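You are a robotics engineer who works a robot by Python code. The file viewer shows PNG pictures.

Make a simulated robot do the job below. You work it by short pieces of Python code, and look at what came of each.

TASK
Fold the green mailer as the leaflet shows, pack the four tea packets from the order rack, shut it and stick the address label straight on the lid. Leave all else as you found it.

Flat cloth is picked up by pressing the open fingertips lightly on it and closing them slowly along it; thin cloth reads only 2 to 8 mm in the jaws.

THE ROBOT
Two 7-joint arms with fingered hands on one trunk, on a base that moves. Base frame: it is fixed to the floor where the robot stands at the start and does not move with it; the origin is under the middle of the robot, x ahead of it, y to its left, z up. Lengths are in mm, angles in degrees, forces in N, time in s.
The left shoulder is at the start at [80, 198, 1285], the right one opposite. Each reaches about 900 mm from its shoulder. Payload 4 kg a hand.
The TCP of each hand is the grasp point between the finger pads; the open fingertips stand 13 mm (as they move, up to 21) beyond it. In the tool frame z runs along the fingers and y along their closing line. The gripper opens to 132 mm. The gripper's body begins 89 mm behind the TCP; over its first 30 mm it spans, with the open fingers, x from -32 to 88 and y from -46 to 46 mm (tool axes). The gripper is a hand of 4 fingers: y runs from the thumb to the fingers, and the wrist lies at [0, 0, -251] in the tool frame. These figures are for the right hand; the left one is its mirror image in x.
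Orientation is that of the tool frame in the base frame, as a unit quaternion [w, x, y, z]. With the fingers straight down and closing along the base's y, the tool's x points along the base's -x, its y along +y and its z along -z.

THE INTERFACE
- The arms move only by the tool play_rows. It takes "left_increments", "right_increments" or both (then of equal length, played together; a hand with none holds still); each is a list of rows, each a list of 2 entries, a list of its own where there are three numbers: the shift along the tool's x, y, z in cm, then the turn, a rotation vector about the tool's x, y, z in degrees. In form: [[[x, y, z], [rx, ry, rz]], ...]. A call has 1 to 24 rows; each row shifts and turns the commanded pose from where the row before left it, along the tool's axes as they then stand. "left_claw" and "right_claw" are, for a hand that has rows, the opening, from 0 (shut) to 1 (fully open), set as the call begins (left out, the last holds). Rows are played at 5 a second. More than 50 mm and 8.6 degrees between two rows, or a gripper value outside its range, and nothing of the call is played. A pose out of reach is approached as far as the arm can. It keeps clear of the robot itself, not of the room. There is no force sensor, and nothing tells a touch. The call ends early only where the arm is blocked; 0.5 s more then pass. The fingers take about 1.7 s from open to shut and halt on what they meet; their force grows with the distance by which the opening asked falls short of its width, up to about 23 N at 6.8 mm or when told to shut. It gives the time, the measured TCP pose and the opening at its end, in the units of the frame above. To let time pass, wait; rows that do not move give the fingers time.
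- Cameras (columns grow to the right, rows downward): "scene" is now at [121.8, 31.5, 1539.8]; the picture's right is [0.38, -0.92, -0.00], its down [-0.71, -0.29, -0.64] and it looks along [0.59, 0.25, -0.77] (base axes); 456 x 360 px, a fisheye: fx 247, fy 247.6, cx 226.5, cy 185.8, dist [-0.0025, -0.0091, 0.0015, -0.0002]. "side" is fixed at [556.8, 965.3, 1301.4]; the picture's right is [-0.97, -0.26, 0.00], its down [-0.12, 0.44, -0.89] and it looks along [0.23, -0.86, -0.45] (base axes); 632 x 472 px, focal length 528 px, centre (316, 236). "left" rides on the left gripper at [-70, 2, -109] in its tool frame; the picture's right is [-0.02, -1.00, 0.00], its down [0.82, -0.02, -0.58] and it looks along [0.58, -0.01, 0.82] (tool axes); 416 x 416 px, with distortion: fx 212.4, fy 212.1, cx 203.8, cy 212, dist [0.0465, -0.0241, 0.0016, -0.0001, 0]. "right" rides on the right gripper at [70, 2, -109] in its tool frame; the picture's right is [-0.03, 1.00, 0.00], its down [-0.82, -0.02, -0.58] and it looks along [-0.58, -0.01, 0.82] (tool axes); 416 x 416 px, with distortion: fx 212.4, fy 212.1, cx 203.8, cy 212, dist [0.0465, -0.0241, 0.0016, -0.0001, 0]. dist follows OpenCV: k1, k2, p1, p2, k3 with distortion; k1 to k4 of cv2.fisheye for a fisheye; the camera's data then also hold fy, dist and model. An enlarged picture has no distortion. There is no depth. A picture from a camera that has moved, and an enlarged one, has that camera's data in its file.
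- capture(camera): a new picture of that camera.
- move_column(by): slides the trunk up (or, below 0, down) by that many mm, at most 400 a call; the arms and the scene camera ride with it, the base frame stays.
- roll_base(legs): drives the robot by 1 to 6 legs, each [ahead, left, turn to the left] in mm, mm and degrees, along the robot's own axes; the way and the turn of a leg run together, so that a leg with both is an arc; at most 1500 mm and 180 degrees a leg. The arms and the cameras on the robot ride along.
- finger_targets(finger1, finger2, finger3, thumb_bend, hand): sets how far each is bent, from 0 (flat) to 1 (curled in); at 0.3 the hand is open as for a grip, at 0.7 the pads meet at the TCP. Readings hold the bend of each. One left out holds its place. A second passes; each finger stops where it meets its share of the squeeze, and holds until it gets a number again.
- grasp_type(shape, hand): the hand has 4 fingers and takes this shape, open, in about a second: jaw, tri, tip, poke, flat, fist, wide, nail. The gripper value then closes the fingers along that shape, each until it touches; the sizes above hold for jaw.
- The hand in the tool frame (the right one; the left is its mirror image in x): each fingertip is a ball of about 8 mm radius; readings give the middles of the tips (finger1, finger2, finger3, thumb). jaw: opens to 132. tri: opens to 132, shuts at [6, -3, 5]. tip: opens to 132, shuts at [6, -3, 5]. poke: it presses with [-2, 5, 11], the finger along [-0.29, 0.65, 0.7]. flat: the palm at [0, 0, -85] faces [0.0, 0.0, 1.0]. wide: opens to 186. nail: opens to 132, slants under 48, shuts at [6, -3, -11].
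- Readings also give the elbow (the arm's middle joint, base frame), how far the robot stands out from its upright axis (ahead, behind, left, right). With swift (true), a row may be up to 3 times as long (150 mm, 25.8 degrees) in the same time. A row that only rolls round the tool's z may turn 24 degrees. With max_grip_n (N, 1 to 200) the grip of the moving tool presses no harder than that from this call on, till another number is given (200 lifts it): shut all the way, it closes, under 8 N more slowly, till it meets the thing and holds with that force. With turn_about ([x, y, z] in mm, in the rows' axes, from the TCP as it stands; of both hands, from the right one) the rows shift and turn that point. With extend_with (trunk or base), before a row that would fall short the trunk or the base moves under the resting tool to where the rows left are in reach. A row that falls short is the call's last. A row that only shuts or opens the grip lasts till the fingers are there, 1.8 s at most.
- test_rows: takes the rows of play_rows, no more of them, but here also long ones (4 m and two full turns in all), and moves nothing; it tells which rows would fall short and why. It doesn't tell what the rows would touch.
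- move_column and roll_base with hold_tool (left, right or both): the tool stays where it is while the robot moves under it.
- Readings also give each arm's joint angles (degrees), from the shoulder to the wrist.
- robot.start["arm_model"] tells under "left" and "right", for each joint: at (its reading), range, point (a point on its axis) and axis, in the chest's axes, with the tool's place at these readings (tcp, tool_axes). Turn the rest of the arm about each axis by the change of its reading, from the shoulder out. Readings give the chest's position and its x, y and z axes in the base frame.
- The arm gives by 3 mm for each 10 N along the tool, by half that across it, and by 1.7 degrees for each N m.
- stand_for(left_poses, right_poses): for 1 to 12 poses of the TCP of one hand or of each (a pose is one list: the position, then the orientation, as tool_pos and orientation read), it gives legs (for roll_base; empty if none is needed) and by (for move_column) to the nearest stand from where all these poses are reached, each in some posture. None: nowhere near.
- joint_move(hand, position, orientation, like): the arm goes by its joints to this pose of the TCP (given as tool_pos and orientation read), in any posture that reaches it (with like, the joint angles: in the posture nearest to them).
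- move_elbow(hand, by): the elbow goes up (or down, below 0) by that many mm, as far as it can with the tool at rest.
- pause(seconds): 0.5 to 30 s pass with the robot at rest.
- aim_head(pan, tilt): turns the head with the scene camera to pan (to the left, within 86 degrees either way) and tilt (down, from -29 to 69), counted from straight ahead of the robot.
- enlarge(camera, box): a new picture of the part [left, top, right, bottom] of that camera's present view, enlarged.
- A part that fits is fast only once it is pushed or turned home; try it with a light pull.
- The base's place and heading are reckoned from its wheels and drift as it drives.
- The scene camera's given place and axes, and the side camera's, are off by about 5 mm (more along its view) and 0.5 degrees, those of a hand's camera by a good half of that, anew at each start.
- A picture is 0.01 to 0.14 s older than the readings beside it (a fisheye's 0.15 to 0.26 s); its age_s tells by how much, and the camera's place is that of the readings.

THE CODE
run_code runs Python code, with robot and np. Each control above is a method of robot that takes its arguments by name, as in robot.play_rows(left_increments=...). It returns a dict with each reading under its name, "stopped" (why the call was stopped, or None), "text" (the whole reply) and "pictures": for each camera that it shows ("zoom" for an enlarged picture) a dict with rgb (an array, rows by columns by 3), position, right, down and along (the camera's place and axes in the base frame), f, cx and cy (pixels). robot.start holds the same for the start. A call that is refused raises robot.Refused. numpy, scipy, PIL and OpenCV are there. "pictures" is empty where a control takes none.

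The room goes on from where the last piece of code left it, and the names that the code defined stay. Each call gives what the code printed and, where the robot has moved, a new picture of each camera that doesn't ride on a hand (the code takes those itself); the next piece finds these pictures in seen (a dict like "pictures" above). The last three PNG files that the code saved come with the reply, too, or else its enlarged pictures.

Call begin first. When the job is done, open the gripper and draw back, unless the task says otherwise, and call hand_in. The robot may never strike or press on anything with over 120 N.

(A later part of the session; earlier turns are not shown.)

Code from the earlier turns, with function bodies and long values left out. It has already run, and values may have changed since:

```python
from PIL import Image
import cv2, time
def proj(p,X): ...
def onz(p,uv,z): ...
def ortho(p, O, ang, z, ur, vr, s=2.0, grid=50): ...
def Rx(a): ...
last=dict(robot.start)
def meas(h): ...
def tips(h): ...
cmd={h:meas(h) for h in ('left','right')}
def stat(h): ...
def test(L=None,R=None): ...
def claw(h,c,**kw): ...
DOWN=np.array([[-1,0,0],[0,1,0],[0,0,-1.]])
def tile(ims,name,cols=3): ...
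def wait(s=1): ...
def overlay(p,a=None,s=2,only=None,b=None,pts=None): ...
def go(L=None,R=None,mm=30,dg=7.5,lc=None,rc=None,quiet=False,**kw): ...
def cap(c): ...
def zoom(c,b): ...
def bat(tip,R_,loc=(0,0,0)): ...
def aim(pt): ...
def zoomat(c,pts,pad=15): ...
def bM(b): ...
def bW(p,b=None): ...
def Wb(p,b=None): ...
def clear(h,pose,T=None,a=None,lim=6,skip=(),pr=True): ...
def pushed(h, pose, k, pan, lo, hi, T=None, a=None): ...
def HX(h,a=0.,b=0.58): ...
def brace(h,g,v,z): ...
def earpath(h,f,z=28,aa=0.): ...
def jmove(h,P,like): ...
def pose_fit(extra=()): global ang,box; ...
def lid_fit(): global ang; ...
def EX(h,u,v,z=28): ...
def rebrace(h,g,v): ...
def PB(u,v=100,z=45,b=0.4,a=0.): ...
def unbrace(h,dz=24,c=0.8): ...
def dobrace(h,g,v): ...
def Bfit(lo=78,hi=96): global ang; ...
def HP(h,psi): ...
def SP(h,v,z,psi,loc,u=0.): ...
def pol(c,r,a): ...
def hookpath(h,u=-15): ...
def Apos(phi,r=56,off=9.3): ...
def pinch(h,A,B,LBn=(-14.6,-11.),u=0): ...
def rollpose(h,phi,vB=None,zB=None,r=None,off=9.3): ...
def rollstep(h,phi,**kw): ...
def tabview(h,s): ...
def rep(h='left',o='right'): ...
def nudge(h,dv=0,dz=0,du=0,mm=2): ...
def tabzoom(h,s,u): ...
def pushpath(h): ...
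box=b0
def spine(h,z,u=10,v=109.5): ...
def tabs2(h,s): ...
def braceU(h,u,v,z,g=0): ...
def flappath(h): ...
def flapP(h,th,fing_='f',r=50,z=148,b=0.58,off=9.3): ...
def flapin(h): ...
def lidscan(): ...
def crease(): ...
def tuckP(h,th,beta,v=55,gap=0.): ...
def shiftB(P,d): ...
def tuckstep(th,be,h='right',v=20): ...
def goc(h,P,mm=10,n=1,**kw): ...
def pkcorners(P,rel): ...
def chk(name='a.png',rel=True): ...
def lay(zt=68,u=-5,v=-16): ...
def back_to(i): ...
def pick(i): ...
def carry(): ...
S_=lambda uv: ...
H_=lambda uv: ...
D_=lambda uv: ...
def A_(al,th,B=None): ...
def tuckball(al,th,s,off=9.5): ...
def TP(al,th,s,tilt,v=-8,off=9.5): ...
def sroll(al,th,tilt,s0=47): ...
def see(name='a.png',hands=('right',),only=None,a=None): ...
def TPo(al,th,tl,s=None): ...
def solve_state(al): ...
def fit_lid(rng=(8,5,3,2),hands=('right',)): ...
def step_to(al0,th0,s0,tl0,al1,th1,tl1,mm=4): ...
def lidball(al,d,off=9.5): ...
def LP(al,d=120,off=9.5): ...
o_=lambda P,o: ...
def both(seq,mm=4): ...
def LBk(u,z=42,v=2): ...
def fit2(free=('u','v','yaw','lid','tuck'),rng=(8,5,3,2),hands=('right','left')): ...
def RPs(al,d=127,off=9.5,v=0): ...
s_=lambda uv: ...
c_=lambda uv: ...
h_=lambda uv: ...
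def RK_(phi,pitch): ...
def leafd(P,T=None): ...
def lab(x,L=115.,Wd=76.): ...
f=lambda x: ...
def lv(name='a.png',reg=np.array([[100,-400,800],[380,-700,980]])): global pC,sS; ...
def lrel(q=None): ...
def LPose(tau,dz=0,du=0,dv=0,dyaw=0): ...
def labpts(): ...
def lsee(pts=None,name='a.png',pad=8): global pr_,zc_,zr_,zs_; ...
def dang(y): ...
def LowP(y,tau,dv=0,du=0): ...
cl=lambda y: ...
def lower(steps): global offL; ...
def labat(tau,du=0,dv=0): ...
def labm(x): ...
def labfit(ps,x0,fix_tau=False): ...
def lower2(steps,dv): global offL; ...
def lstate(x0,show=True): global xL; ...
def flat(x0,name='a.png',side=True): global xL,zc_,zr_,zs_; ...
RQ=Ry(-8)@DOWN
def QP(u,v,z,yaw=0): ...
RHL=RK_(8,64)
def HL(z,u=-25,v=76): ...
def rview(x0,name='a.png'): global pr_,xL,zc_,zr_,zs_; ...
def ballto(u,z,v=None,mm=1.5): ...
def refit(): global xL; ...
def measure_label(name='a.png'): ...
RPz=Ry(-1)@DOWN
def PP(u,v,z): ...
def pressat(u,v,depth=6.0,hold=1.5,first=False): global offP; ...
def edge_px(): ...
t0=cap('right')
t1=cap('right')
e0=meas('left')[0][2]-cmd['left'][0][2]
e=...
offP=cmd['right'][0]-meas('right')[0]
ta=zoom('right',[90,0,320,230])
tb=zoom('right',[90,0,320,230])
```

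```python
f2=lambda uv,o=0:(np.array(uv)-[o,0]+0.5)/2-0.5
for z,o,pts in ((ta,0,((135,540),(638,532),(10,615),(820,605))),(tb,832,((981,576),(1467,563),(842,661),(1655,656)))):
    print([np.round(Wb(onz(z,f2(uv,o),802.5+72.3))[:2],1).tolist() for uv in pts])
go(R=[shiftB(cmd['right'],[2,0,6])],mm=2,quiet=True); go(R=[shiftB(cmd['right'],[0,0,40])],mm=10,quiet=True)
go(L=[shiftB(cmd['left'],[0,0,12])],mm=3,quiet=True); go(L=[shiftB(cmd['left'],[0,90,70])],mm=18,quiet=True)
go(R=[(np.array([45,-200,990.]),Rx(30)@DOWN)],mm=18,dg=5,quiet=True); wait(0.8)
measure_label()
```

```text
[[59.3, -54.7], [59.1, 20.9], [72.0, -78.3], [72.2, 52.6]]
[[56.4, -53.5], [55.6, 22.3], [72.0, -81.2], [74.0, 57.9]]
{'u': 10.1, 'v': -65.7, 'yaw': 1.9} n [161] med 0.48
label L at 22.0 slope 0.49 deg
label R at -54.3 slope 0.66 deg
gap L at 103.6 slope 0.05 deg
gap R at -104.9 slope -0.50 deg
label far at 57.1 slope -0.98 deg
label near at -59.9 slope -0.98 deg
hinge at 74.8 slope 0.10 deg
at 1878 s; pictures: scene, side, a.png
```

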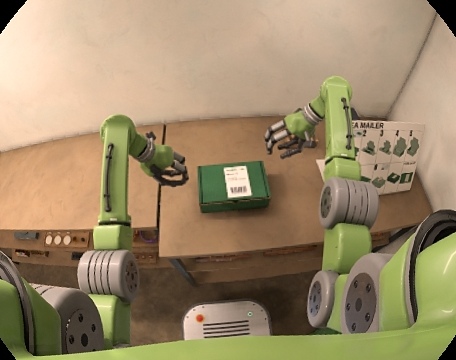

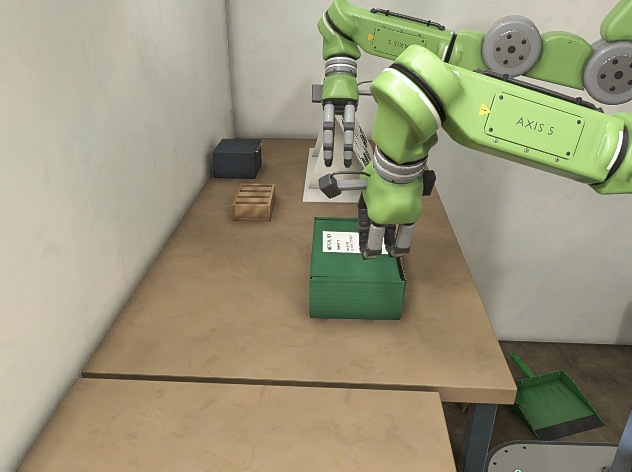

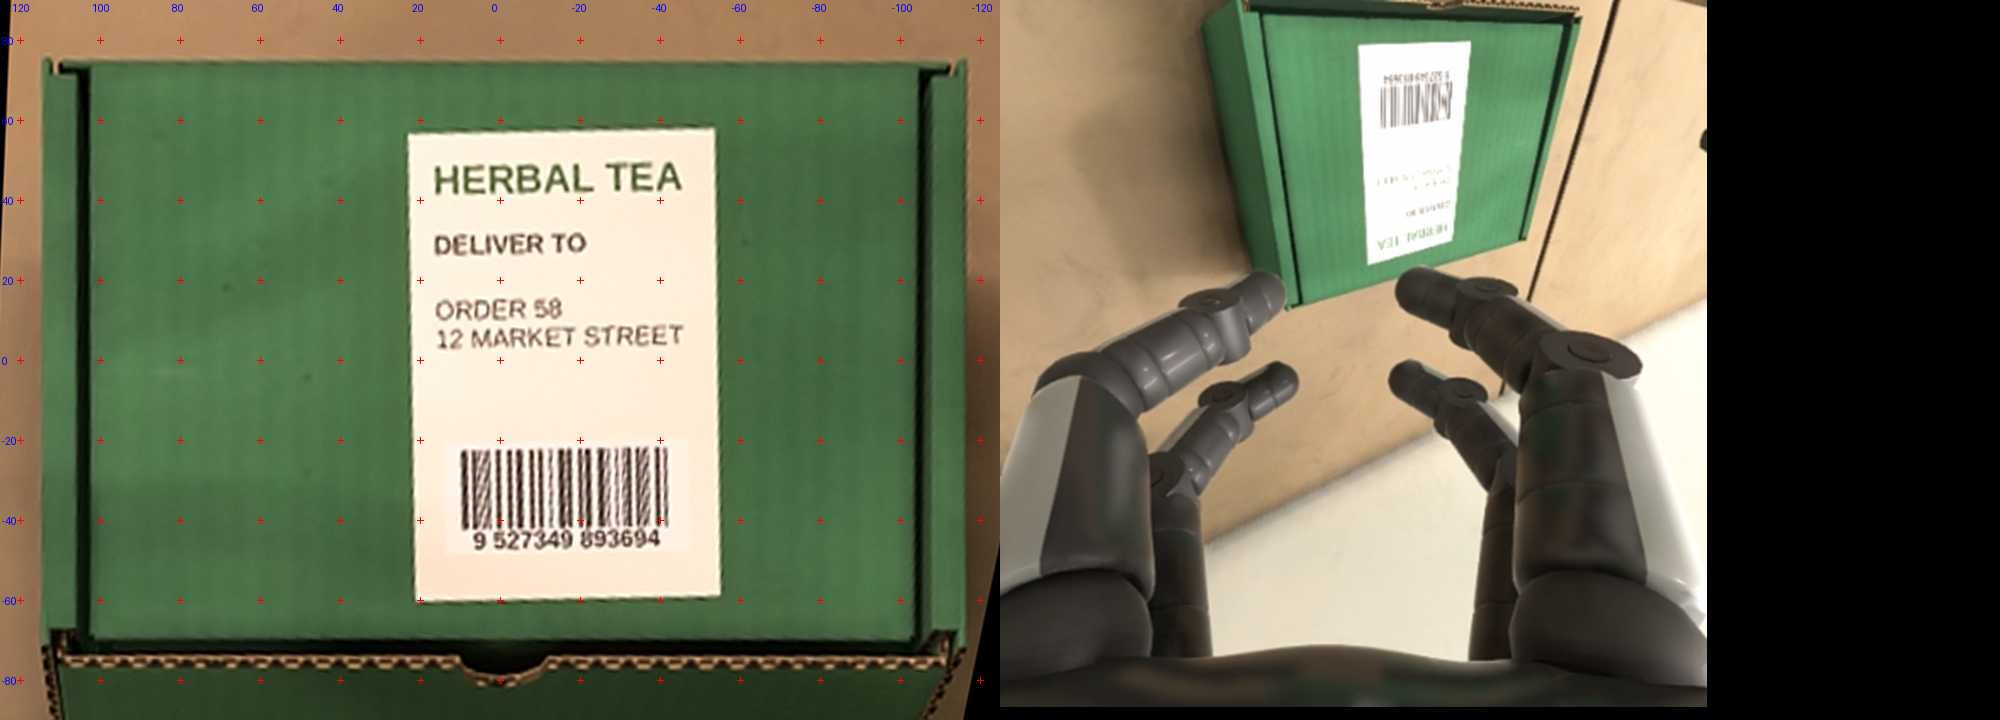

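```python
import inspect
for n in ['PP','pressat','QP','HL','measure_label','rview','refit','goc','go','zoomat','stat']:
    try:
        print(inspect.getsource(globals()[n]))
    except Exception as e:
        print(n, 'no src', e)
print(box)
stat()
```

```text
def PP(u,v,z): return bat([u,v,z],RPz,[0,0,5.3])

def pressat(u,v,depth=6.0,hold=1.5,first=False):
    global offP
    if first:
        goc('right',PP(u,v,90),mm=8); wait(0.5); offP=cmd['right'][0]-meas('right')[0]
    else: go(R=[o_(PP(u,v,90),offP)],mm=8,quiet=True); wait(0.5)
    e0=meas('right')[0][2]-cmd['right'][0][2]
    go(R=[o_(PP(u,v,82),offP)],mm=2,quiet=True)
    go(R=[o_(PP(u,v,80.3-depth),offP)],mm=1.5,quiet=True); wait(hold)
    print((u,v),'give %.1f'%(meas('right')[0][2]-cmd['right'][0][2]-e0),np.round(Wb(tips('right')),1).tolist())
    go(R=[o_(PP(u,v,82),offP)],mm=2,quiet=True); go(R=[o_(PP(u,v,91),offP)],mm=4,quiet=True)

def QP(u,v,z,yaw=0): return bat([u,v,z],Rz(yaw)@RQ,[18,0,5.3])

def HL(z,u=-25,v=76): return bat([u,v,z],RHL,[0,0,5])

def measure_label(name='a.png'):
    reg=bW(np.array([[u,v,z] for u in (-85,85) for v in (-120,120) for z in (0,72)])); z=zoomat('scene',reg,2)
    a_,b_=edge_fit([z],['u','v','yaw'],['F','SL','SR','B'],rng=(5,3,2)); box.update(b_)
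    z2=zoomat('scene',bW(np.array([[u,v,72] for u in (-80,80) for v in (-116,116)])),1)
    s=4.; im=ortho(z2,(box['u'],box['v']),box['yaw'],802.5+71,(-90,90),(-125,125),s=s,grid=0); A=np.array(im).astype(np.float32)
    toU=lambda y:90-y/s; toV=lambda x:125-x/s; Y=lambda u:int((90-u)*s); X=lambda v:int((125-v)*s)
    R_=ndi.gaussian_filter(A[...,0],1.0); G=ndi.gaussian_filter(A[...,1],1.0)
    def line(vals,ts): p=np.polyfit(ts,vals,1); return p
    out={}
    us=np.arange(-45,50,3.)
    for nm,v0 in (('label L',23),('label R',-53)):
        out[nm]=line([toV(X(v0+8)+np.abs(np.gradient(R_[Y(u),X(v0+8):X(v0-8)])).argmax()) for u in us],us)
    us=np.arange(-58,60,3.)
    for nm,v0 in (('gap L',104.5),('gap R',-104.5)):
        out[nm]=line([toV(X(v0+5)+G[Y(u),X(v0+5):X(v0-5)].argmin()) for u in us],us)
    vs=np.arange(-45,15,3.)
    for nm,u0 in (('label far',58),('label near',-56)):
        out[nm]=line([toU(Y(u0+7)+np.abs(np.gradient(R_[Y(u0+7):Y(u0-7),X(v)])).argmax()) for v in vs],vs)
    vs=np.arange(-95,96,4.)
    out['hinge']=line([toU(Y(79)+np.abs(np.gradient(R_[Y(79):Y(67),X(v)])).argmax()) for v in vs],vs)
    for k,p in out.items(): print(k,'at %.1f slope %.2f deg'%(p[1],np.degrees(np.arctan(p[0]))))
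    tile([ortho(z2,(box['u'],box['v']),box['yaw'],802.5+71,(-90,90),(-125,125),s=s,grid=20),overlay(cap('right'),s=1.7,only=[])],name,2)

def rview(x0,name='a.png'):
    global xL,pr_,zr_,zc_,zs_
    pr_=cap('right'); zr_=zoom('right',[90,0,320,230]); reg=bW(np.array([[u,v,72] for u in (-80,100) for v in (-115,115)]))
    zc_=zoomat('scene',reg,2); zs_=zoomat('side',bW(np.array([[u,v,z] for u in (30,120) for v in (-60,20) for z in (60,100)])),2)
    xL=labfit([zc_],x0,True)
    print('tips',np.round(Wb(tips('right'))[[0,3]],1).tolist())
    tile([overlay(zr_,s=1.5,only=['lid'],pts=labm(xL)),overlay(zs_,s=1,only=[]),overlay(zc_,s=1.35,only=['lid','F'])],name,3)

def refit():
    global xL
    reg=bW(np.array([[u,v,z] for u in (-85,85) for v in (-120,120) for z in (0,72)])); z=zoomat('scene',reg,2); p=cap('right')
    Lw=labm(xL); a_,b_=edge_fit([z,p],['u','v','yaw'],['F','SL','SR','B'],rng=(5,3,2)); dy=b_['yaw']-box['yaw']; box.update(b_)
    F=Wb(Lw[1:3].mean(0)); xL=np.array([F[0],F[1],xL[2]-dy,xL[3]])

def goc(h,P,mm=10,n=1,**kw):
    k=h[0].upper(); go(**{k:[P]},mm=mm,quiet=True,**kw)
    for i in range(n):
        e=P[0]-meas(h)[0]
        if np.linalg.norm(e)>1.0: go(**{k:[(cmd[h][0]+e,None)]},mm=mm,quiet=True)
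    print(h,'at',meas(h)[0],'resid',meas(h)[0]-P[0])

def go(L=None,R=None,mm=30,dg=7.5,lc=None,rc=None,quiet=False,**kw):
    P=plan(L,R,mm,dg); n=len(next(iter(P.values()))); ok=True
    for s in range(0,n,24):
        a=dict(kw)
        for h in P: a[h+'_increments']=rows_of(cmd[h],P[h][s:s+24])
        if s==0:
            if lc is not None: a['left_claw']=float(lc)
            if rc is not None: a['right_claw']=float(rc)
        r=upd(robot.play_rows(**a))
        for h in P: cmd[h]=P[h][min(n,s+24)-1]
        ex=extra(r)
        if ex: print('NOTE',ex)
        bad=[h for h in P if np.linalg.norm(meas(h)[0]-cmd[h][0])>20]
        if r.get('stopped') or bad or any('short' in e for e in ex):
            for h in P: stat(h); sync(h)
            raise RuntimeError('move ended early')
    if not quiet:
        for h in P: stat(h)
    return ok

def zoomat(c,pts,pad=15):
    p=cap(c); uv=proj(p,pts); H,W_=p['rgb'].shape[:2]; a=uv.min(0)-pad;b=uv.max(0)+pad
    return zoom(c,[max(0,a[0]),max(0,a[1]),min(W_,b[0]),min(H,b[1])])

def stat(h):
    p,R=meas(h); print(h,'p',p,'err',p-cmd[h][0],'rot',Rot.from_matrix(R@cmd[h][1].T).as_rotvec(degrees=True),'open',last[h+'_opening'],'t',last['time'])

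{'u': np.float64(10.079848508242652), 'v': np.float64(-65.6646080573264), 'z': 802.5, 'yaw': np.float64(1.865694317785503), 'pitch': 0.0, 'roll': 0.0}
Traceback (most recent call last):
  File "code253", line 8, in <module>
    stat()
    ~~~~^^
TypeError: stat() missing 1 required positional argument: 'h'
at 1878 s; pictures: none, as the robot has not moved
```

```python
stat('left'); stat('right')
import os; print(sorted(os.listdir('.')))
measure_label()
```

```text
left p [-16.9  92.4 962.7] err [-0.8  0.9  1.2] rot [ 0.  -0.3  0.3] open 0.0 t 1877.7
right p [  45.6 -201.7  987.8] err [ 0.6 -1.7 -2.2] rot [-0.1 -0.2  0. ] open 34.0 t 1877.7
['.link', '.mark', '.new', '.shown', 'a.png', 'b.png', 'c.png', 'left.png', 'now.json', 'pics', 'printed.txt', 'right.png']
{'u': 10.1, 'v': -65.6, 'yaw': 1.9} n [167] med 0.54
label L at 22.0 slope 0.50 deg
label R at -54.3 slope 0.66 deg
gap L at 103.6 slope 0.06 deg
gap R at -104.9 slope -0.51 deg
label far at 57.1 slope -0.96 deg
label near at -59.9 slope -0.99 deg
hinge at 74.8 slope 0.11 deg
at 1878 s; pictures: a.png
```

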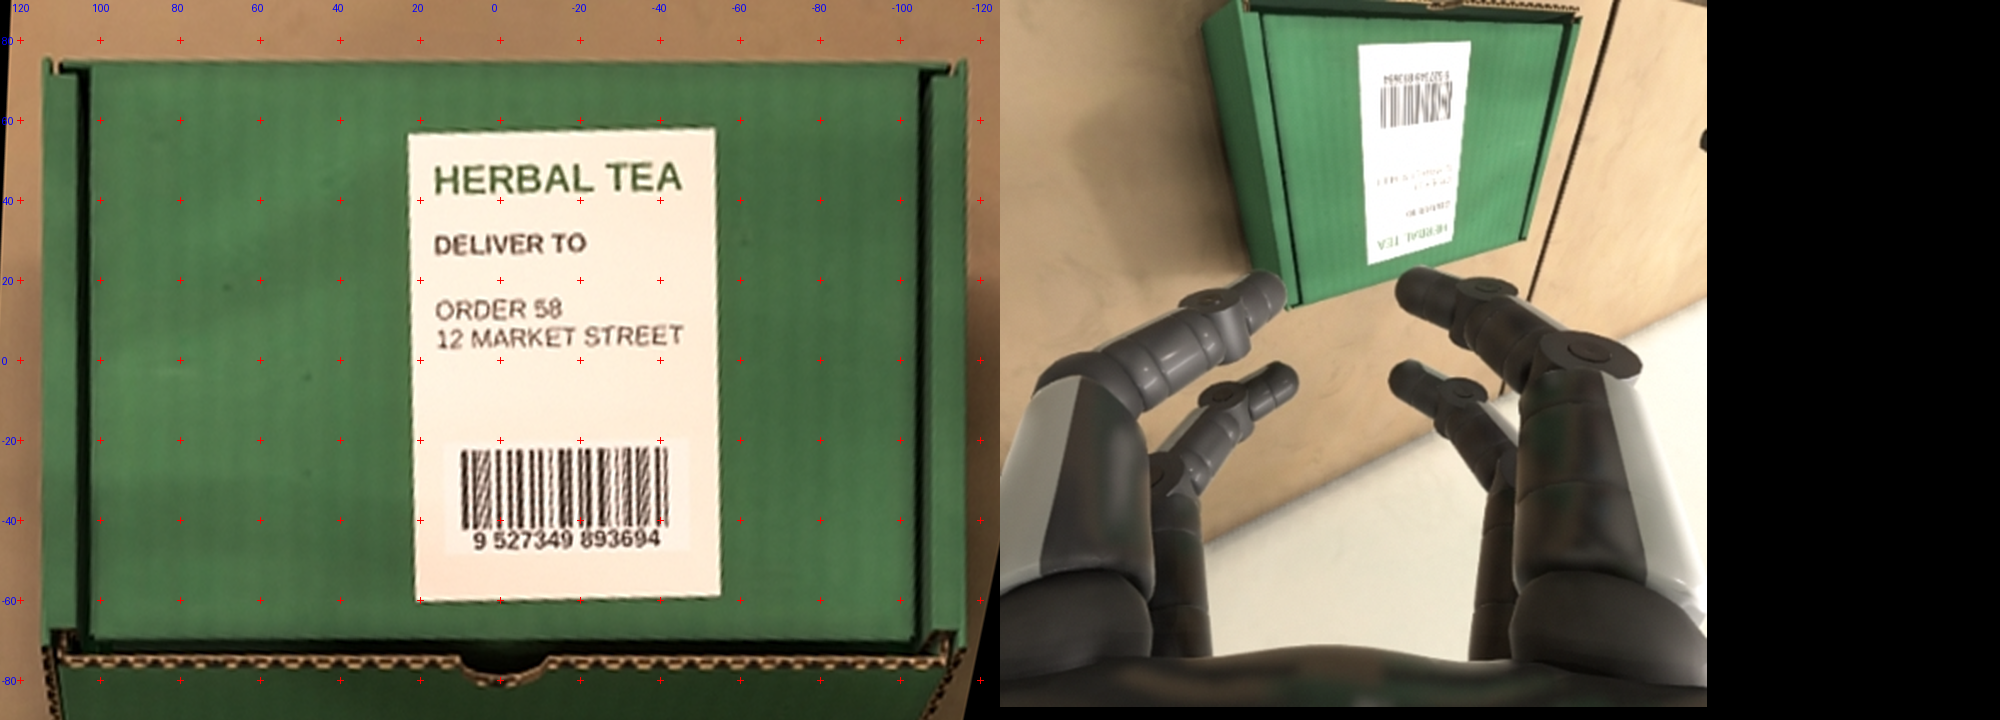

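```python
print(sorted(os.listdir('pics'))[:20], len(os.listdir('pics')))
aim([15,-480,950]); wait(0.6)
p=cap('scene'); 
pts=np.array([[u,v,z] for u in (-63,94) for v in (-416,-640) for z in (800,1068)])
z=zoomat('scene',pts,5)
tile([Image.fromarray(p['rgb']).resize((912,720)),z],'a.png',2)
```

```text
['000_left.json', '000_left.png', '000_right.json', '000_right.png', '000_scene.json', '000_scene.png', '000_side.json', '000_side.png', '001_scene.json', '001_scene.png', '001_side.json', '001_side.png', '002_zoom.json', '002_zoom.png', '003_zoom.json', '003_zoom.png', '004_zoom.json', '004_zoom.png', '006_scene.json', '006_scene.png'] 2960
at 1880 s; pictures: scene, side, a.png
```

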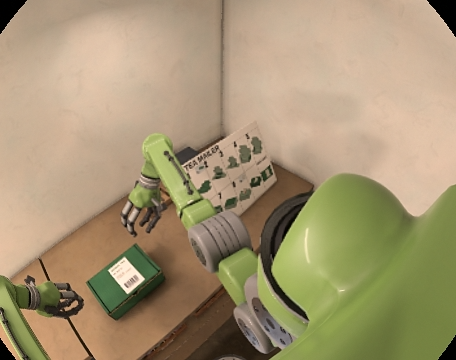

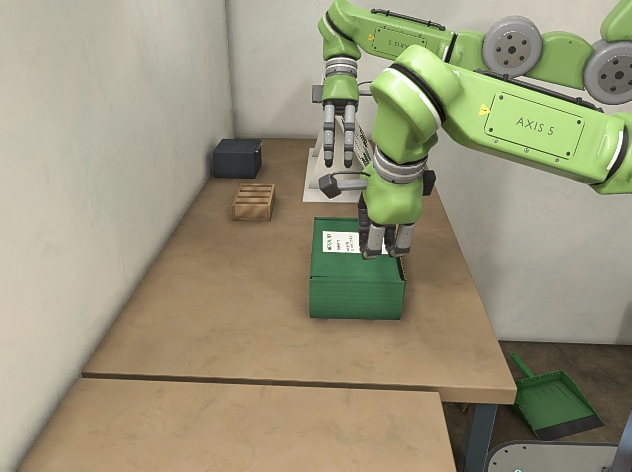

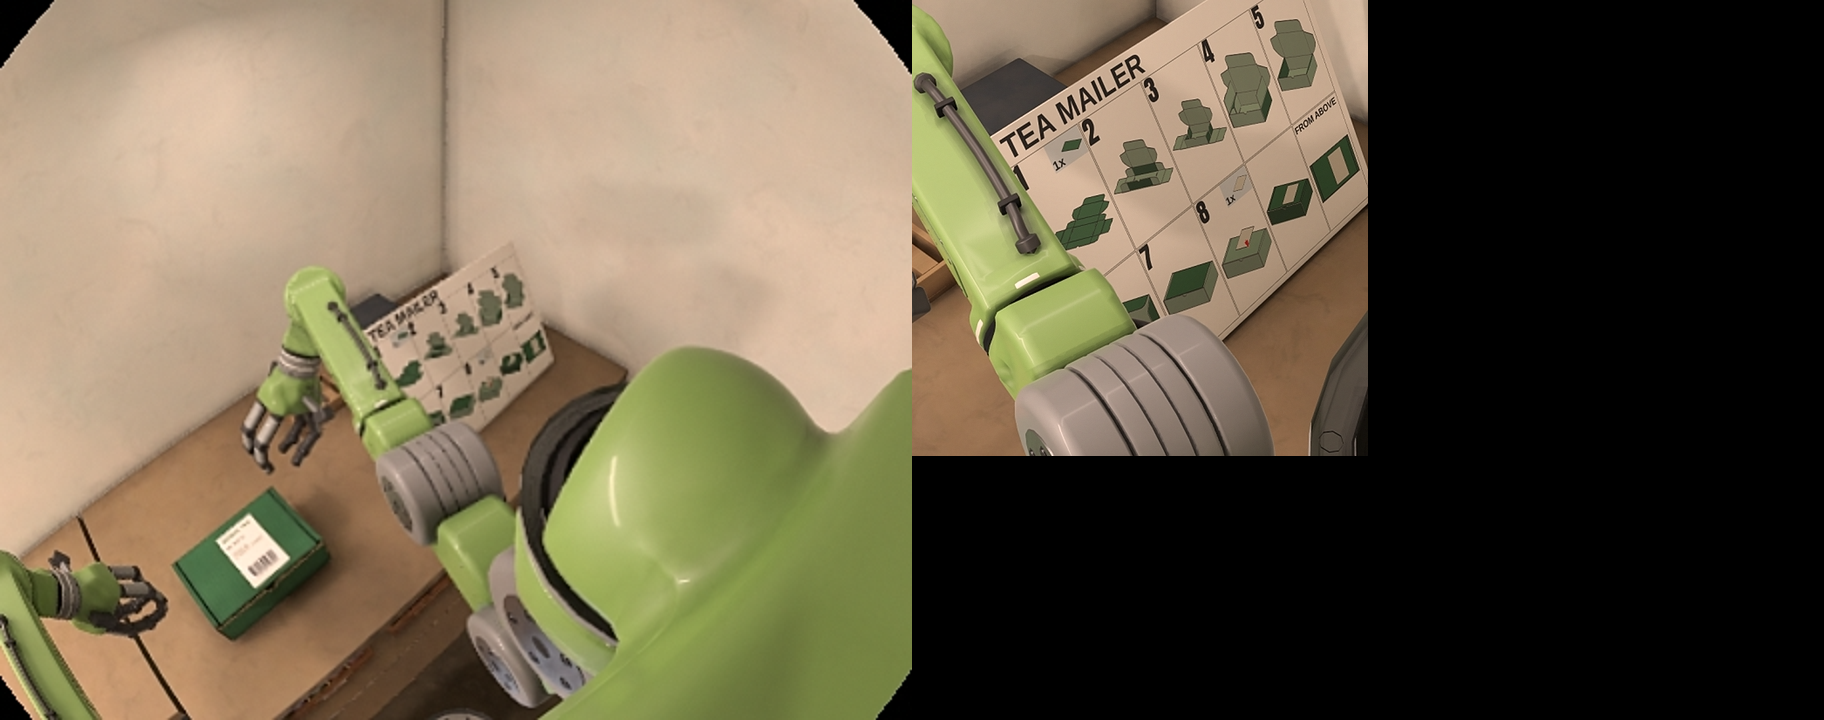

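```python
z1=zoom('scene',[232,170,258,204]); z2=zoom('scene',[246,155,282,192])
tile([Image.fromarray(z1['rgb']).resize((z1['rgb'].shape[1]*2,z1['rgb'].shape[0]*2)),Image.fromarray(z2['rgb']).resize((z2['rgb'].shape[1]*2,z2['rgb'].shape[0]*2))],'a.png',2)
print(robot.start['text'][:3000])
```

```text
time: 0.0
left_tool_pos: [364.1, 398.2, 950.3]
left_orientation: [0.001, 0.0, 1.0, 0.001]
left_opening: 132.1
left_shape: jaw
left_bend: [0.3, 0.3, 0.3, 0.3]
left_fingertips: [[-17.9, 73.8, 5.5], [17.9, 74.7, 5.2], [18.2, -73.3, 5.5], [-18.4, -74.8, 4.1]]
left_joint angles: [36.4, -40.8, 96.4, 62.4, 72.3, -161.5, 125.7]
left_elbow: [120.4, 227.7, 1092.1]
right_tool_pos: [386.9, -47.9, 899.8]
right_orientation: [0.001, 0.0, 1.0, 0.0]
right_opening: 132.0
right_shape: jaw
right_bend: [0.3, 0.3, 0.3, 0.3]
right_fingertips: [[17.8, 74.4, 5.3], [-18.1, 73.6, 5.1], [-18.2, -74.1, 5.4], [18.3, -73.5, 4.7]]
right_joint angles: [-26.9, -33.2, 73.4, 78.6, 105.2, 164.3, 42.2]
right_elbow: [116.9, -178.5, 1037.1]
trunk travel left (down, up): [-694.0, 146.0]
robot x, y, heading: [1.2, 1.0, 0.0]
stands out: [459.0, 275.0, 481.0, 315.0]
chest position: [16.6, 0.1, 1286.4]
chest axes: [[0.9999, 0.0, -0.0119], [0.0, 1.0, -0.0006], [0.0119, 0.0006, 0.9999]]
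head pan, tilt: [22.5, 49.7]
at 1880 s; pictures: a.png
```

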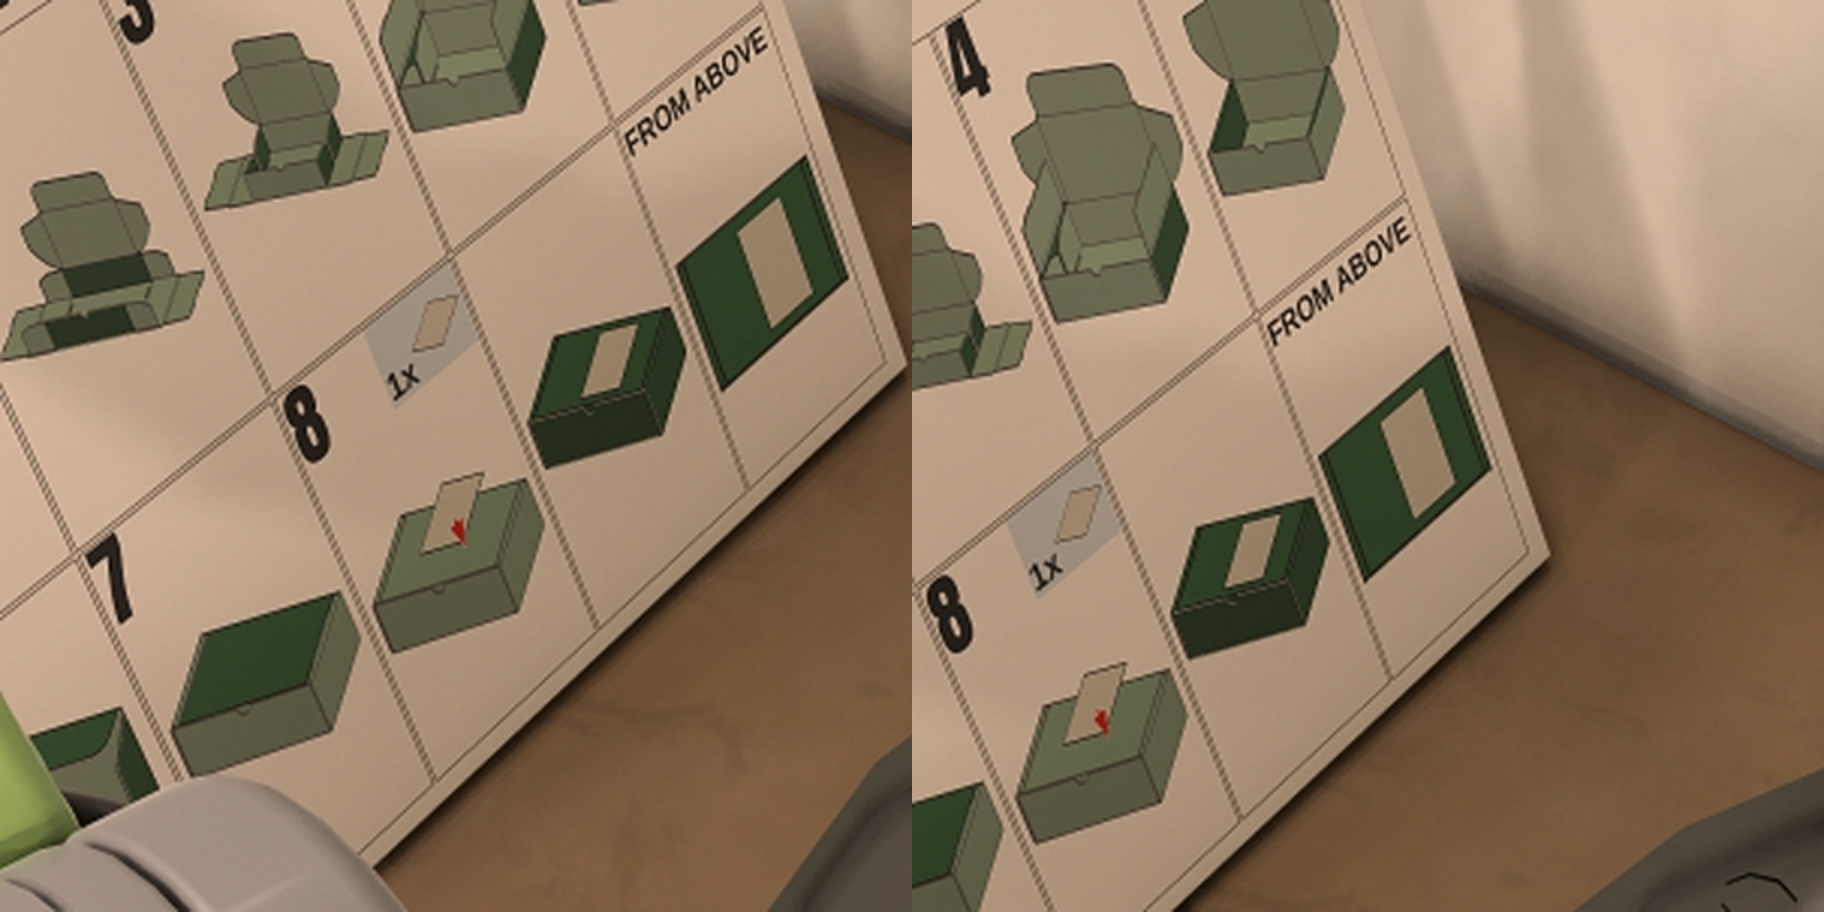

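```python
import time
aim(bW([0,0,60])); wait(0.8)
B0=dict(box)
def snap():
    z2=zoomat('scene',bW(np.array([[u,v,72] for u in (-85,85) for v in (-120,120)]),B0),1)
    return ortho(z2,(B0['u'],B0['v']),B0['yaw'],802.5+71,(-95,95),(-130,130),s=4.,grid=0)
REF=snap()
def shift_of(im,ur,vr,ref=None,rg=12):
    A=np.array(ref or REF).astype(np.float32).mean(2); Bq=np.array(im).astype(np.float32).mean(2)
    y0,y1=int((95-ur[1])*4),int((95-ur[0])*4); x0,x1=int((130-vr[1])*4),int((130-vr[0])*4); m=int(rg*4)
    Bp=np.pad(Bq,m,mode='edge'); r=cv2.matchTemplate(Bp[y0:y1+2*m,x0:x1+2*m],A[y0:y1,x0:x1],cv2.TM_CCOEFF_NORMED)
    j,i=np.unravel_index(r.argmax(),r.shape)
    def sp(a,b,c): d=a-2*b+c; return 0 if d==0 else 0.5*(a-c)/d
    dj=sp(*r[j-1:j+2,i]) if 0<j<r.shape[0]-1 else 0; di=sp(*r[j,i-1:i+2]) if 0<i<r.shape[1]-1 else 0
    return np.array([-(j+dj-m)/4,-(i+di-m)/4,r.max()])
def rel(im=None,ref=None,pr=True):
    im=im or snap()
    l=shift_of(im,(-52,-16),(-48,16),ref); a=shift_of(im,(-84,-66),(85,122),ref); b=shift_of(im,(-84,-66),(-122,-85),ref); c=shift_of(im,(-86,-69),(-22,20),ref)
    if pr: print('label',l.round(2),'boxL',a.round(2),'boxR',b.round(2),'notch',c.round(2))
    return im,l,a,b,c
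rel();
print(RPz,RQ,DOWN)
go(R=[QP(25,-16,125)],mm=20)
print(np.round(Wb(tips('right')),1))
im,*_=rel(); tile([im,cap('side')],'a.png',2)
```

```text
label [-0. -0.  1.] boxL [-0.  0.  1.] boxR [ 0. -0.  1.] notch [0. 0. 1.]
[[-1.  0.  0.]
 [ 0.  1.  0.]
 [-0.  0. -1.]] [[-1.   0.   0.1]
 [ 0.   1.   0. ]
 [-0.1  0.  -1. ]] [[-1.  0.  0.]
 [ 0.  1.  0.]
 [ 0.  0. -1.]]
right p [ 53.4 -82.5 933.3] err [ 0.8 -2.3 -2. ] rot [-0.1 -0.1  0.1] open 34.0 t 1884.5
[[ 26.2   6.4 122.7]
 [ 61.4   6.9 128.2]
 [ 60.9 -44.  127.8]
 [ 26.  -43.8 123.7]]
label [-0.2  0.3  1. ] boxL [-0.1  0.3  1. ] boxR [ 0.6 -1.4  0.2] notch [-0.1  0.3  1. ]
at 1885 s; pictures: scene, side
```

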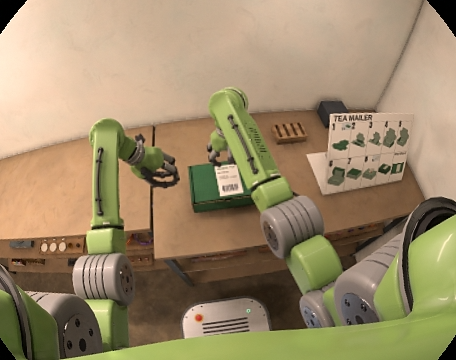

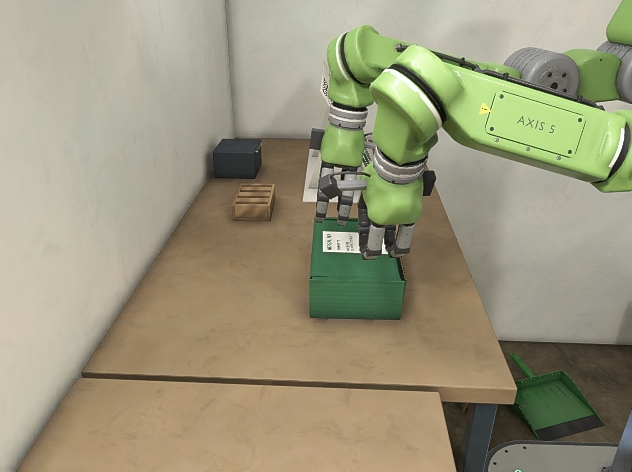

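```python
goc('right',QP(22,-16,86),mm=8); wait(0.8); offQ=cmd['right'][0]-meas('right')[0]; print(offQ)
im0,*_=rel()
def lightdrag(u0,v,z0,du,n=10,dz=0.5,dv=0,stop=0.7):
    global imref
    imref=snap(); u=u0; vv=v
    for k in range(n):
        z=z0-dz*k
        go(R=[o_(QP(u,vv,z),offQ)],mm=2,quiet=True); u+=du; vv+=dv
        go(R=[o_(QP(u,vv,z),offQ)],mm=1,quiet=True); wait(0.6)
        im,l,a,b,c=rel(ref=imref,pr=False); t=Wb(tips('right'))[[0,3]].mean(0); e=meas('right')[0]-cmd['right'][0]+offQ
        print('z %.1f u %.1f tip (%.1f %.1f %.1f) err (%.2f %.2f %.2f)'%(z,u,*t,*e),'label (%.2f %.2f) boxL (%.2f %.2f) notch (%.2f %.2f)'%(*l[:2],*a[:2],*c[:2]))
        if max(np.linalg.norm(l[:2]),np.linalg.norm(c[:2]))>stop: break
    return u,vv,z,im
u_,v_,z_,im=lightdrag(22,-16,83,1.5,n=11)
tile([im,cap('right')],'a.png',2)
```

```text
right at [ 50.6 -79.6 897.7] resid [0.9 0.7 1.4]
[-1.1  0.9  1.9]
label [-0.2  0.1  0.9] boxL [-0.2  0.1  1. ] boxR [-0.  11.5  0.2] notch [-0.2  0.1  1. ]
z 83.0 u 23.5 tip (24.2 -15.7 81.7) err (0.26 0.68 -1.45) label (-0.00 0.01) boxL (0.02 0.01) notch (0.02 0.02)
z 82.5 u 25.0 tip (24.9 -16.1 82.0) err (-0.51 0.26 -0.65) label (0.10 -0.02) boxL (0.12 -0.04) notch (0.12 -0.00)
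z 82.0 u 26.5 tip (25.6 -16.2 81.8) err (-1.32 0.06 -0.35) label (0.06 -0.08) boxL (0.10 -0.10) notch (0.09 -0.07)
z 81.5 u 28.0 tip (28.3 -17.2 80.2) err (-0.04 -0.83 -1.45) label (-0.02 0.00) boxL (-0.01 0.00) notch (-0.01 0.00)
z 81.0 u 29.5 tip (28.7 -16.3 80.6) err (-1.12 0.05 -0.45) label (0.11 0.02) boxL (0.12 -0.01) notch (0.12 0.02)
z 80.5 u 31.0 tip (28.6 -17.6 80.7) err (-2.21 -1.33 -0.15) label (0.09 0.00) boxL (0.06 0.01) notch (0.06 -0.00)
z 80.0 u 32.5 tip (30.1 -16.5 81.2) err (-2.22 -0.28 0.85) label (0.21 0.09) boxL (0.32 -0.01) notch (0.32 0.06)
z 79.5 u 34.0 tip (32.5 -15.2 79.0) err (-1.61 0.83 -1.05) label (0.06 -0.08) boxL (0.15 -0.06) notch (0.12 -0.04)
z 79.0 u 35.5 tip (34.2 -15.5 80.8) err (-0.83 0.88 1.75) label (0.44 0.13) boxL (0.32 -0.00) notch (0.32 0.09)
z 78.5 u 37.0 tip (34.9 -16.6 79.9) err (-2.08 -0.77 1.45) label (0.36 0.10) boxL (0.33 -0.03) notch (0.33 0.07)
z 78.0 u 38.5 tip (35.1 -15.7 80.3) err (-2.80 0.34 2.45) label (0.47 0.08) boxL (0.39 -0.02) notch (0.37 0.07)
at 1907 s; pictures: scene, side
```

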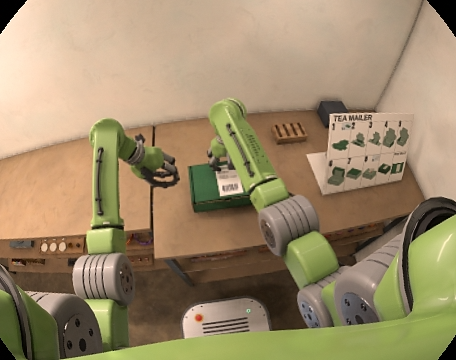

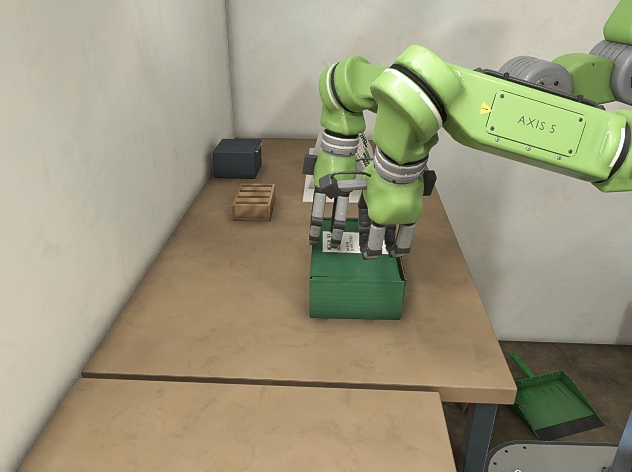

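```python
go(R=[o_(QP(38.5,-16,84),offQ),o_(QP(14,-16,84),offQ),o_(QP(14,-16,80),offQ)],mm=5,quiet=True); wait(0.5)
u_,v_,z_,im=lightdrag(14,-16,78.2,2.5,n=8,dz=0.4,stop=1.2)
tile([im,cap('right')],'a.png',2)
```

```text
z 78.2 u 16.5 tip (13.0 -16.3 79.7) err (-2.89 -0.36 1.15) label (0.18 0.07) boxL (0.14 0.08) notch (0.14 0.01)
z 77.8 u 19.0 tip (14.9 -16.9 79.8) err (-3.57 -0.14 1.95) label (0.08 0.04) boxL (0.18 0.03) notch (0.16 0.01)
z 77.4 u 21.5 tip (18.2 -14.6 79.7) err (-2.57 0.73 2.55) label (0.13 0.06) boxL (0.18 0.06) notch (0.19 0.04)
z 77.0 u 24.0 tip (20.2 -16.2 80.1) err (-3.36 -0.87 2.95) label (0.18 0.08) boxL (0.22 0.08) notch (0.22 0.05)
z 76.6 u 26.5 tip (23.7 -15.2 79.5) err (-2.99 -0.07 1.95) label (0.30 0.02) boxL (0.25 0.01) notch (0.25 0.02)
z 76.2 u 29.0 tip (24.9 -15.5 80.6) err (-3.87 -0.22 4.05) label (0.27 0.10) boxL (0.26 0.09) notch (0.25 0.14)
z 75.8 u 31.5 tip (27.9 -15.0 79.8) err (-3.27 0.22 3.85) label (0.05 0.04) boxL (0.11 0.06) notch (0.12 0.10)
z 75.4 u 34.0 tip (28.4 -15.1 79.4) err (-4.68 1.33 3.85) label (0.53 0.09) boxL (0.38 0.11) notch (0.38 0.03)
at 1925 s; pictures: scene, side
```

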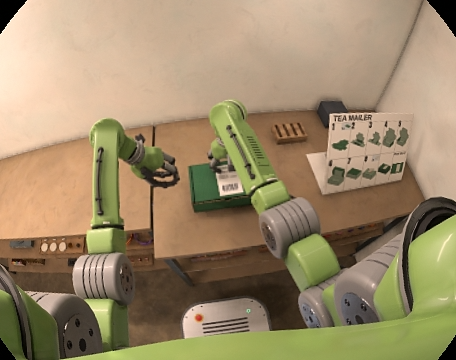

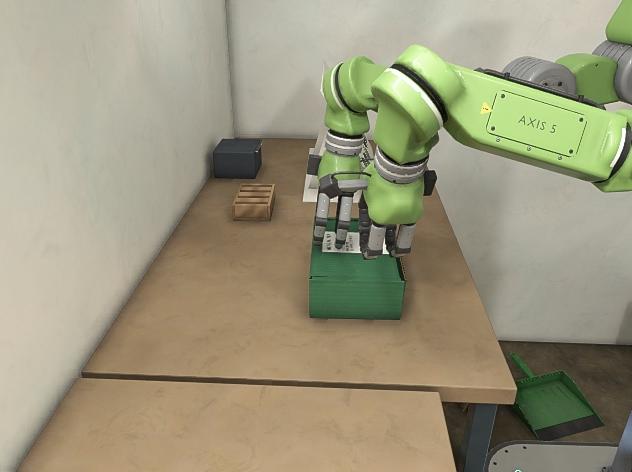

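```python
go(R=[o_(QP(31,-16,79),offQ),o_(QP(31,-16,84),offQ)],mm=2,quiet=True)
go(R=[o_(QP(31,-16,105),offQ)],mm=8,quiet=True)
PL=(np.array([-130.,330,1040]),cmd['left'][1])
print(test(L=[(cmd['left'][0]+[0,40,50],None),PL]))
print(last['left_joint angles'], RHL)
```

```text
left hand would fall short: row 5, 6 (row 5: joint 3, 6 at its end (1 is at the shoulder); short by 58.0 mm and 0.0 degrees; the last pose is in reach with the trunk moved by 100.0 mm; with extend_with the robot looks for a place from which the rows are in reach)
left fingertips at the last pose, as now bent (base frame): [[481.0, 545.0, 1034.0], [449.0, 529.0, 1033.0], [452.0, 522.0, 1037.0], [484.0, 537.0, 1037.0]]
{'stopped': None, 'text': 'left hand would fall short: row 5, 6 (row 5: joint 3, 6 at its end (1 is at the shoulder); short by 58.0 mm and 0.0 degrees; the last pose is in reach with the trunk moved by 100.0 mm; with extend_with the robot looks for a place from which the rows are in reach)\nleft fingertips at the last pose, as now bent (base frame): [[481.0, 545.0, 1034.0], [449.0, 529.0, 1033.0], [452.0, 522.0, 1037.0], [484.0, 537.0, 1037.0]]', 'left hand would fall short': 'row 5, 6 (row 5: joint 3, 6 at its end (1 is at the shoulder); short by 58.0 mm and 0.0 degrees; the last pose is in reach with the trunk moved by 100.0 mm; with extend_with the robot looks for a place from which the rows are in reach)', 'left fingertips at the last pose, as now bent (base frame)': [[481.0, 545.0, 1034.0], [449.0, 529.0, 1033.0], [452.0, 522.0, 1037.0], [484.0, 537.0, 1037.0]], 'pictures': {}}
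[0.2, -21.5, 93.4, 34.2, 69.1, -123.6, 148.1] [[-1.  -0.1  0.1]
 [-0.1  0.9 -0.4]
 [-0.  -0.4 -0.9]]
at 1928 s; pictures: scene, side
```

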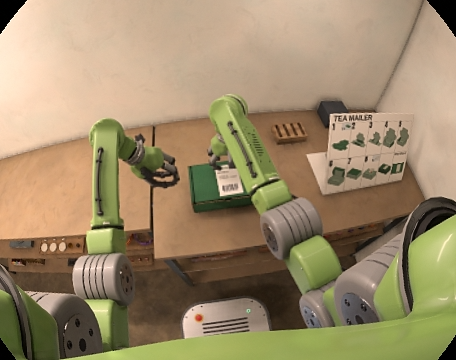

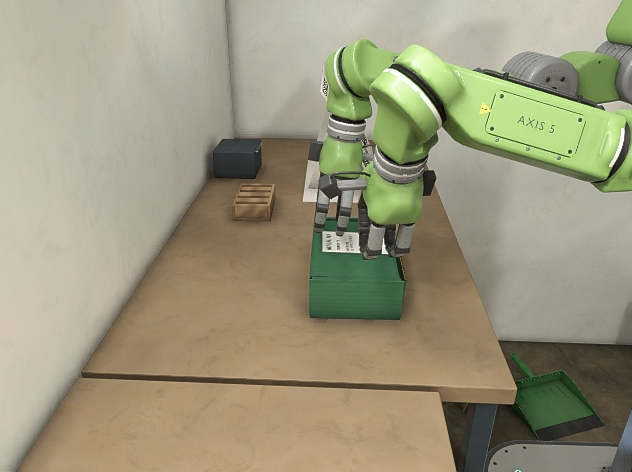

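```python
go(L=[(cmd['left'][0]+[0,0,70],None)],mm=20)
def FP(u,v,z): return bat([u,v,z],RPz,[-18,0,5.3])   # far-row balls
r=test(R=[FP(-67,-16,105),FP(-67,-16,80)])
go(R=[FP(-67,-16,105)],mm=20); goc('right',FP(-67,-16,88),mm=6); wait(0.8)
print(np.round(Wb(tips('right')),1))
zs=zoomat('side',bW(np.array([[u,v,z] for u in (-110,85) for v in (-110,110) for z in (50,90)])),2)
tile([cap('left'),cap('right'),zs],'a.png',3)
```

```text
left p [ -17.8   93.2 1033.5] err [-1.6  1.7  2. ] rot [ 0.  -0.4  0.3] open 0.0 t 1929.1
every row is in reach
right fingertips at the last pose, as now bent (base frame): [[589.0, 161.0, 880.0], [624.0, 170.0, 880.0], [637.0, 122.0, 880.0], [601.0, 113.0, 880.0]]
right p [-77.1 -85.5 910.3] err [-2.7 -1.1 -2.2] rot [-0.  -0.3  0.1] open 34.1 t 1930.9
right at [-73.9 -85.1 894.5] resid [ 0.6 -0.7 -1. ]
[[-101.8    8.6   87.2]
 [ -66.2    8.6   87.3]
 [ -66.8  -42.3   86.9]
 [-103.9  -41.9   85.9]]
at 1933 s; pictures: scene, side, a.png
```

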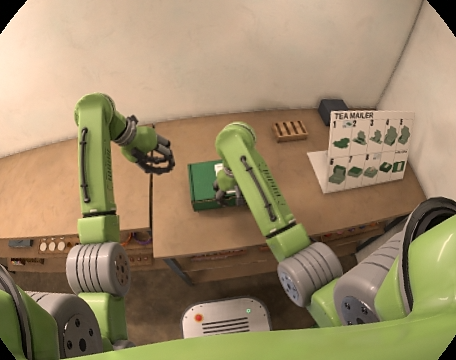

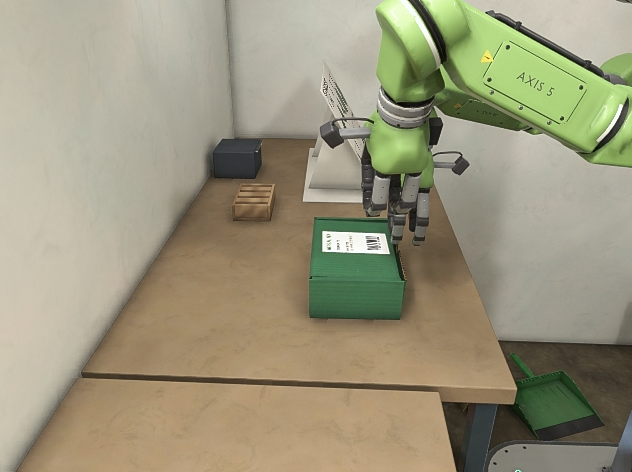

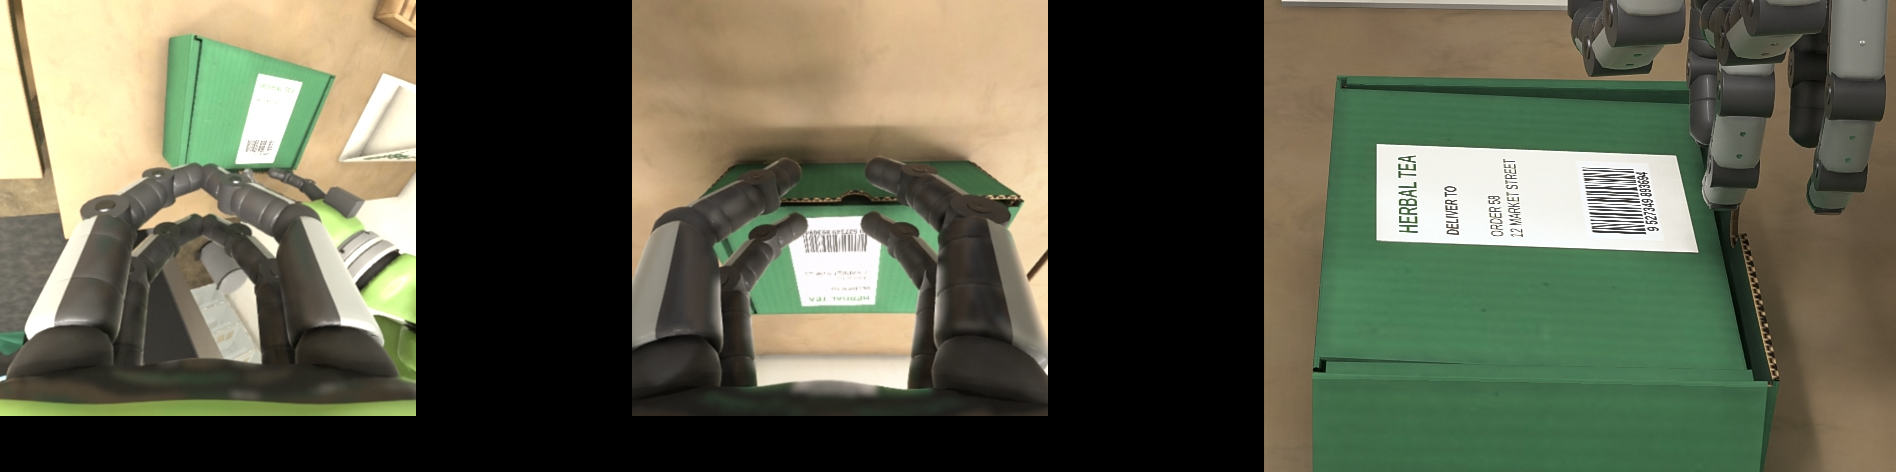

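```python
SB=[300,205,420,295]
def ssnap(): return zoom('side',SB)
S0=ssnap()
def sshift(p,ref,pts,pad=4,m=30):
    uv=proj(ref,pts); x0,y0=(uv.min(0)-pad).astype(int); x1,y1=(uv.max(0)+pad).astype(int)
    A=ref['rgb'].astype(np.float32).mean(2); Bq=np.pad(p['rgb'].astype(np.float32).mean(2),m,mode='edge')
    r=cv2.matchTemplate(Bq[y0:y1+2*m,x0:x1+2*m],A[y0:y1,x0:x1],cv2.TM_CCOEFF_NORMED); j,i=np.unravel_index(r.argmax(),r.shape)
    def sp(a,b,c): d=a-2*b+c; return 0 if d==0 else 0.5*(a-c)/d
    dj=sp(*r[j-1:j+2,i]) if 0<j<r.shape[0]-1 else 0; di=sp(*r[j,i-1:i+2]) if 0<i<r.shape[1]-1 else 0
    c=pts.mean(0); J=np.array([(proj(ref,c+bM(box)@e)-proj(ref,c))[0] for e in (np.array([1.,0,0]),np.array([0,1.,0]))]).T
    return np.r_[np.linalg.solve(J,[i+di-m,j+dj-m]),r.max()]
def srel(ref,p=None):
    p=p or ssnap(); B=lambda ur,vr,z=71: bW(np.array([[u,v,z] for u in ur for v in vr]))
    return p,sshift(p,ref,B((0,52),(-48,16))),sshift(p,ref,B((66,80),(98,118))),sshift(p,ref,B((66,80),(-118,-98)))
offF=cmd['right'][0]-meas('right')[0]; print(offF)
def passes(z0,n,dz=0.6,u0=-67,u1=-58,stop=0.6,v=-16):
    ref=ssnap()
    for k in range(n):
        z=z0-dz*k
        go(R=[o_(FP(u0,v,z),offF)],mm=2,quiet=True); wait(0.5); e0=meas('right')[0]-cmd['right'][0]+offF
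        go(R=[o_(FP(u1,v,z),offF)],mm=1.5,quiet=True); wait(0.6); e=meas('right')[0]-cmd['right'][0]+offF
        p,l,a,b=srel(ref); t=Wb(tips('right'))[[1,2]].mean(0)
        print('z %.1f e0z %.1f tip (%.1f %.1f %.1f) err (%.1f %.1f %.1f)'%(z,e0[2],*t,*e),'label (%.2f %.2f) boxL (%.2f %.2f) boxR (%.2f %.2f)'%(*l[:2],*a[:2],*b[:2]))
        if max(abs(l[0]),abs(a[0]),abs(b[0]))>stop: break
        if k<n-1: go(R=[o_(FP(u1,v,z+3),offF),o_(FP(u0,v,z+3),offF)],mm=3,quiet=True)
    return z,p
z_,p=passes(80.5,7)
tile([S0,p],'a.png',2)
```

```text
[1.7 0.9 3.4]
z 80.5 e0z 0.4 tip (-58.8 -16.0 81.6) err (-0.6 0.2 1.1) label (0.00 0.00) boxL (0.00 0.00) boxR (-0.00 0.00)
z 79.9 e0z 0.9 tip (-58.1 -16.0 81.1) err (0.1 0.2 1.2) label (0.00 0.00) boxL (-0.00 0.00) boxR (-0.00 -0.00)
z 79.3 e0z 2.1 tip (-59.3 -15.9 81.1) err (-1.1 0.3 1.8) label (0.00 0.00) boxL (-0.00 -0.00) boxR (-0.00 -0.00)
z 78.7 e0z 2.1 tip (-58.2 -15.9 80.8) err (0.0 0.3 2.1) label (0.00 0.00) boxL (-0.00 0.00) boxR (-0.00 -0.01)
z 78.1 e0z 3.0 tip (-58.2 -16.5 80.0) err (-0.0 -0.3 1.9) label (0.00 0.00) boxL (0.00 0.00) boxR (-0.00 -0.00)
z 77.5 e0z 1.2 tip (-57.0 -16.7 79.5) err (1.2 -0.4 2.0) label (0.00 0.00) boxL (0.00 -0.00) boxR (-0.00 -0.00)
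z 76.9 e0z 3.5 tip (-57.8 -16.7 79.6) err (0.4 -0.5 2.7) label (0.00 0.00) boxL (0.00 0.00) boxR (-0.00 -0.00)
at 1964 s; pictures: scene, side, a.png
```

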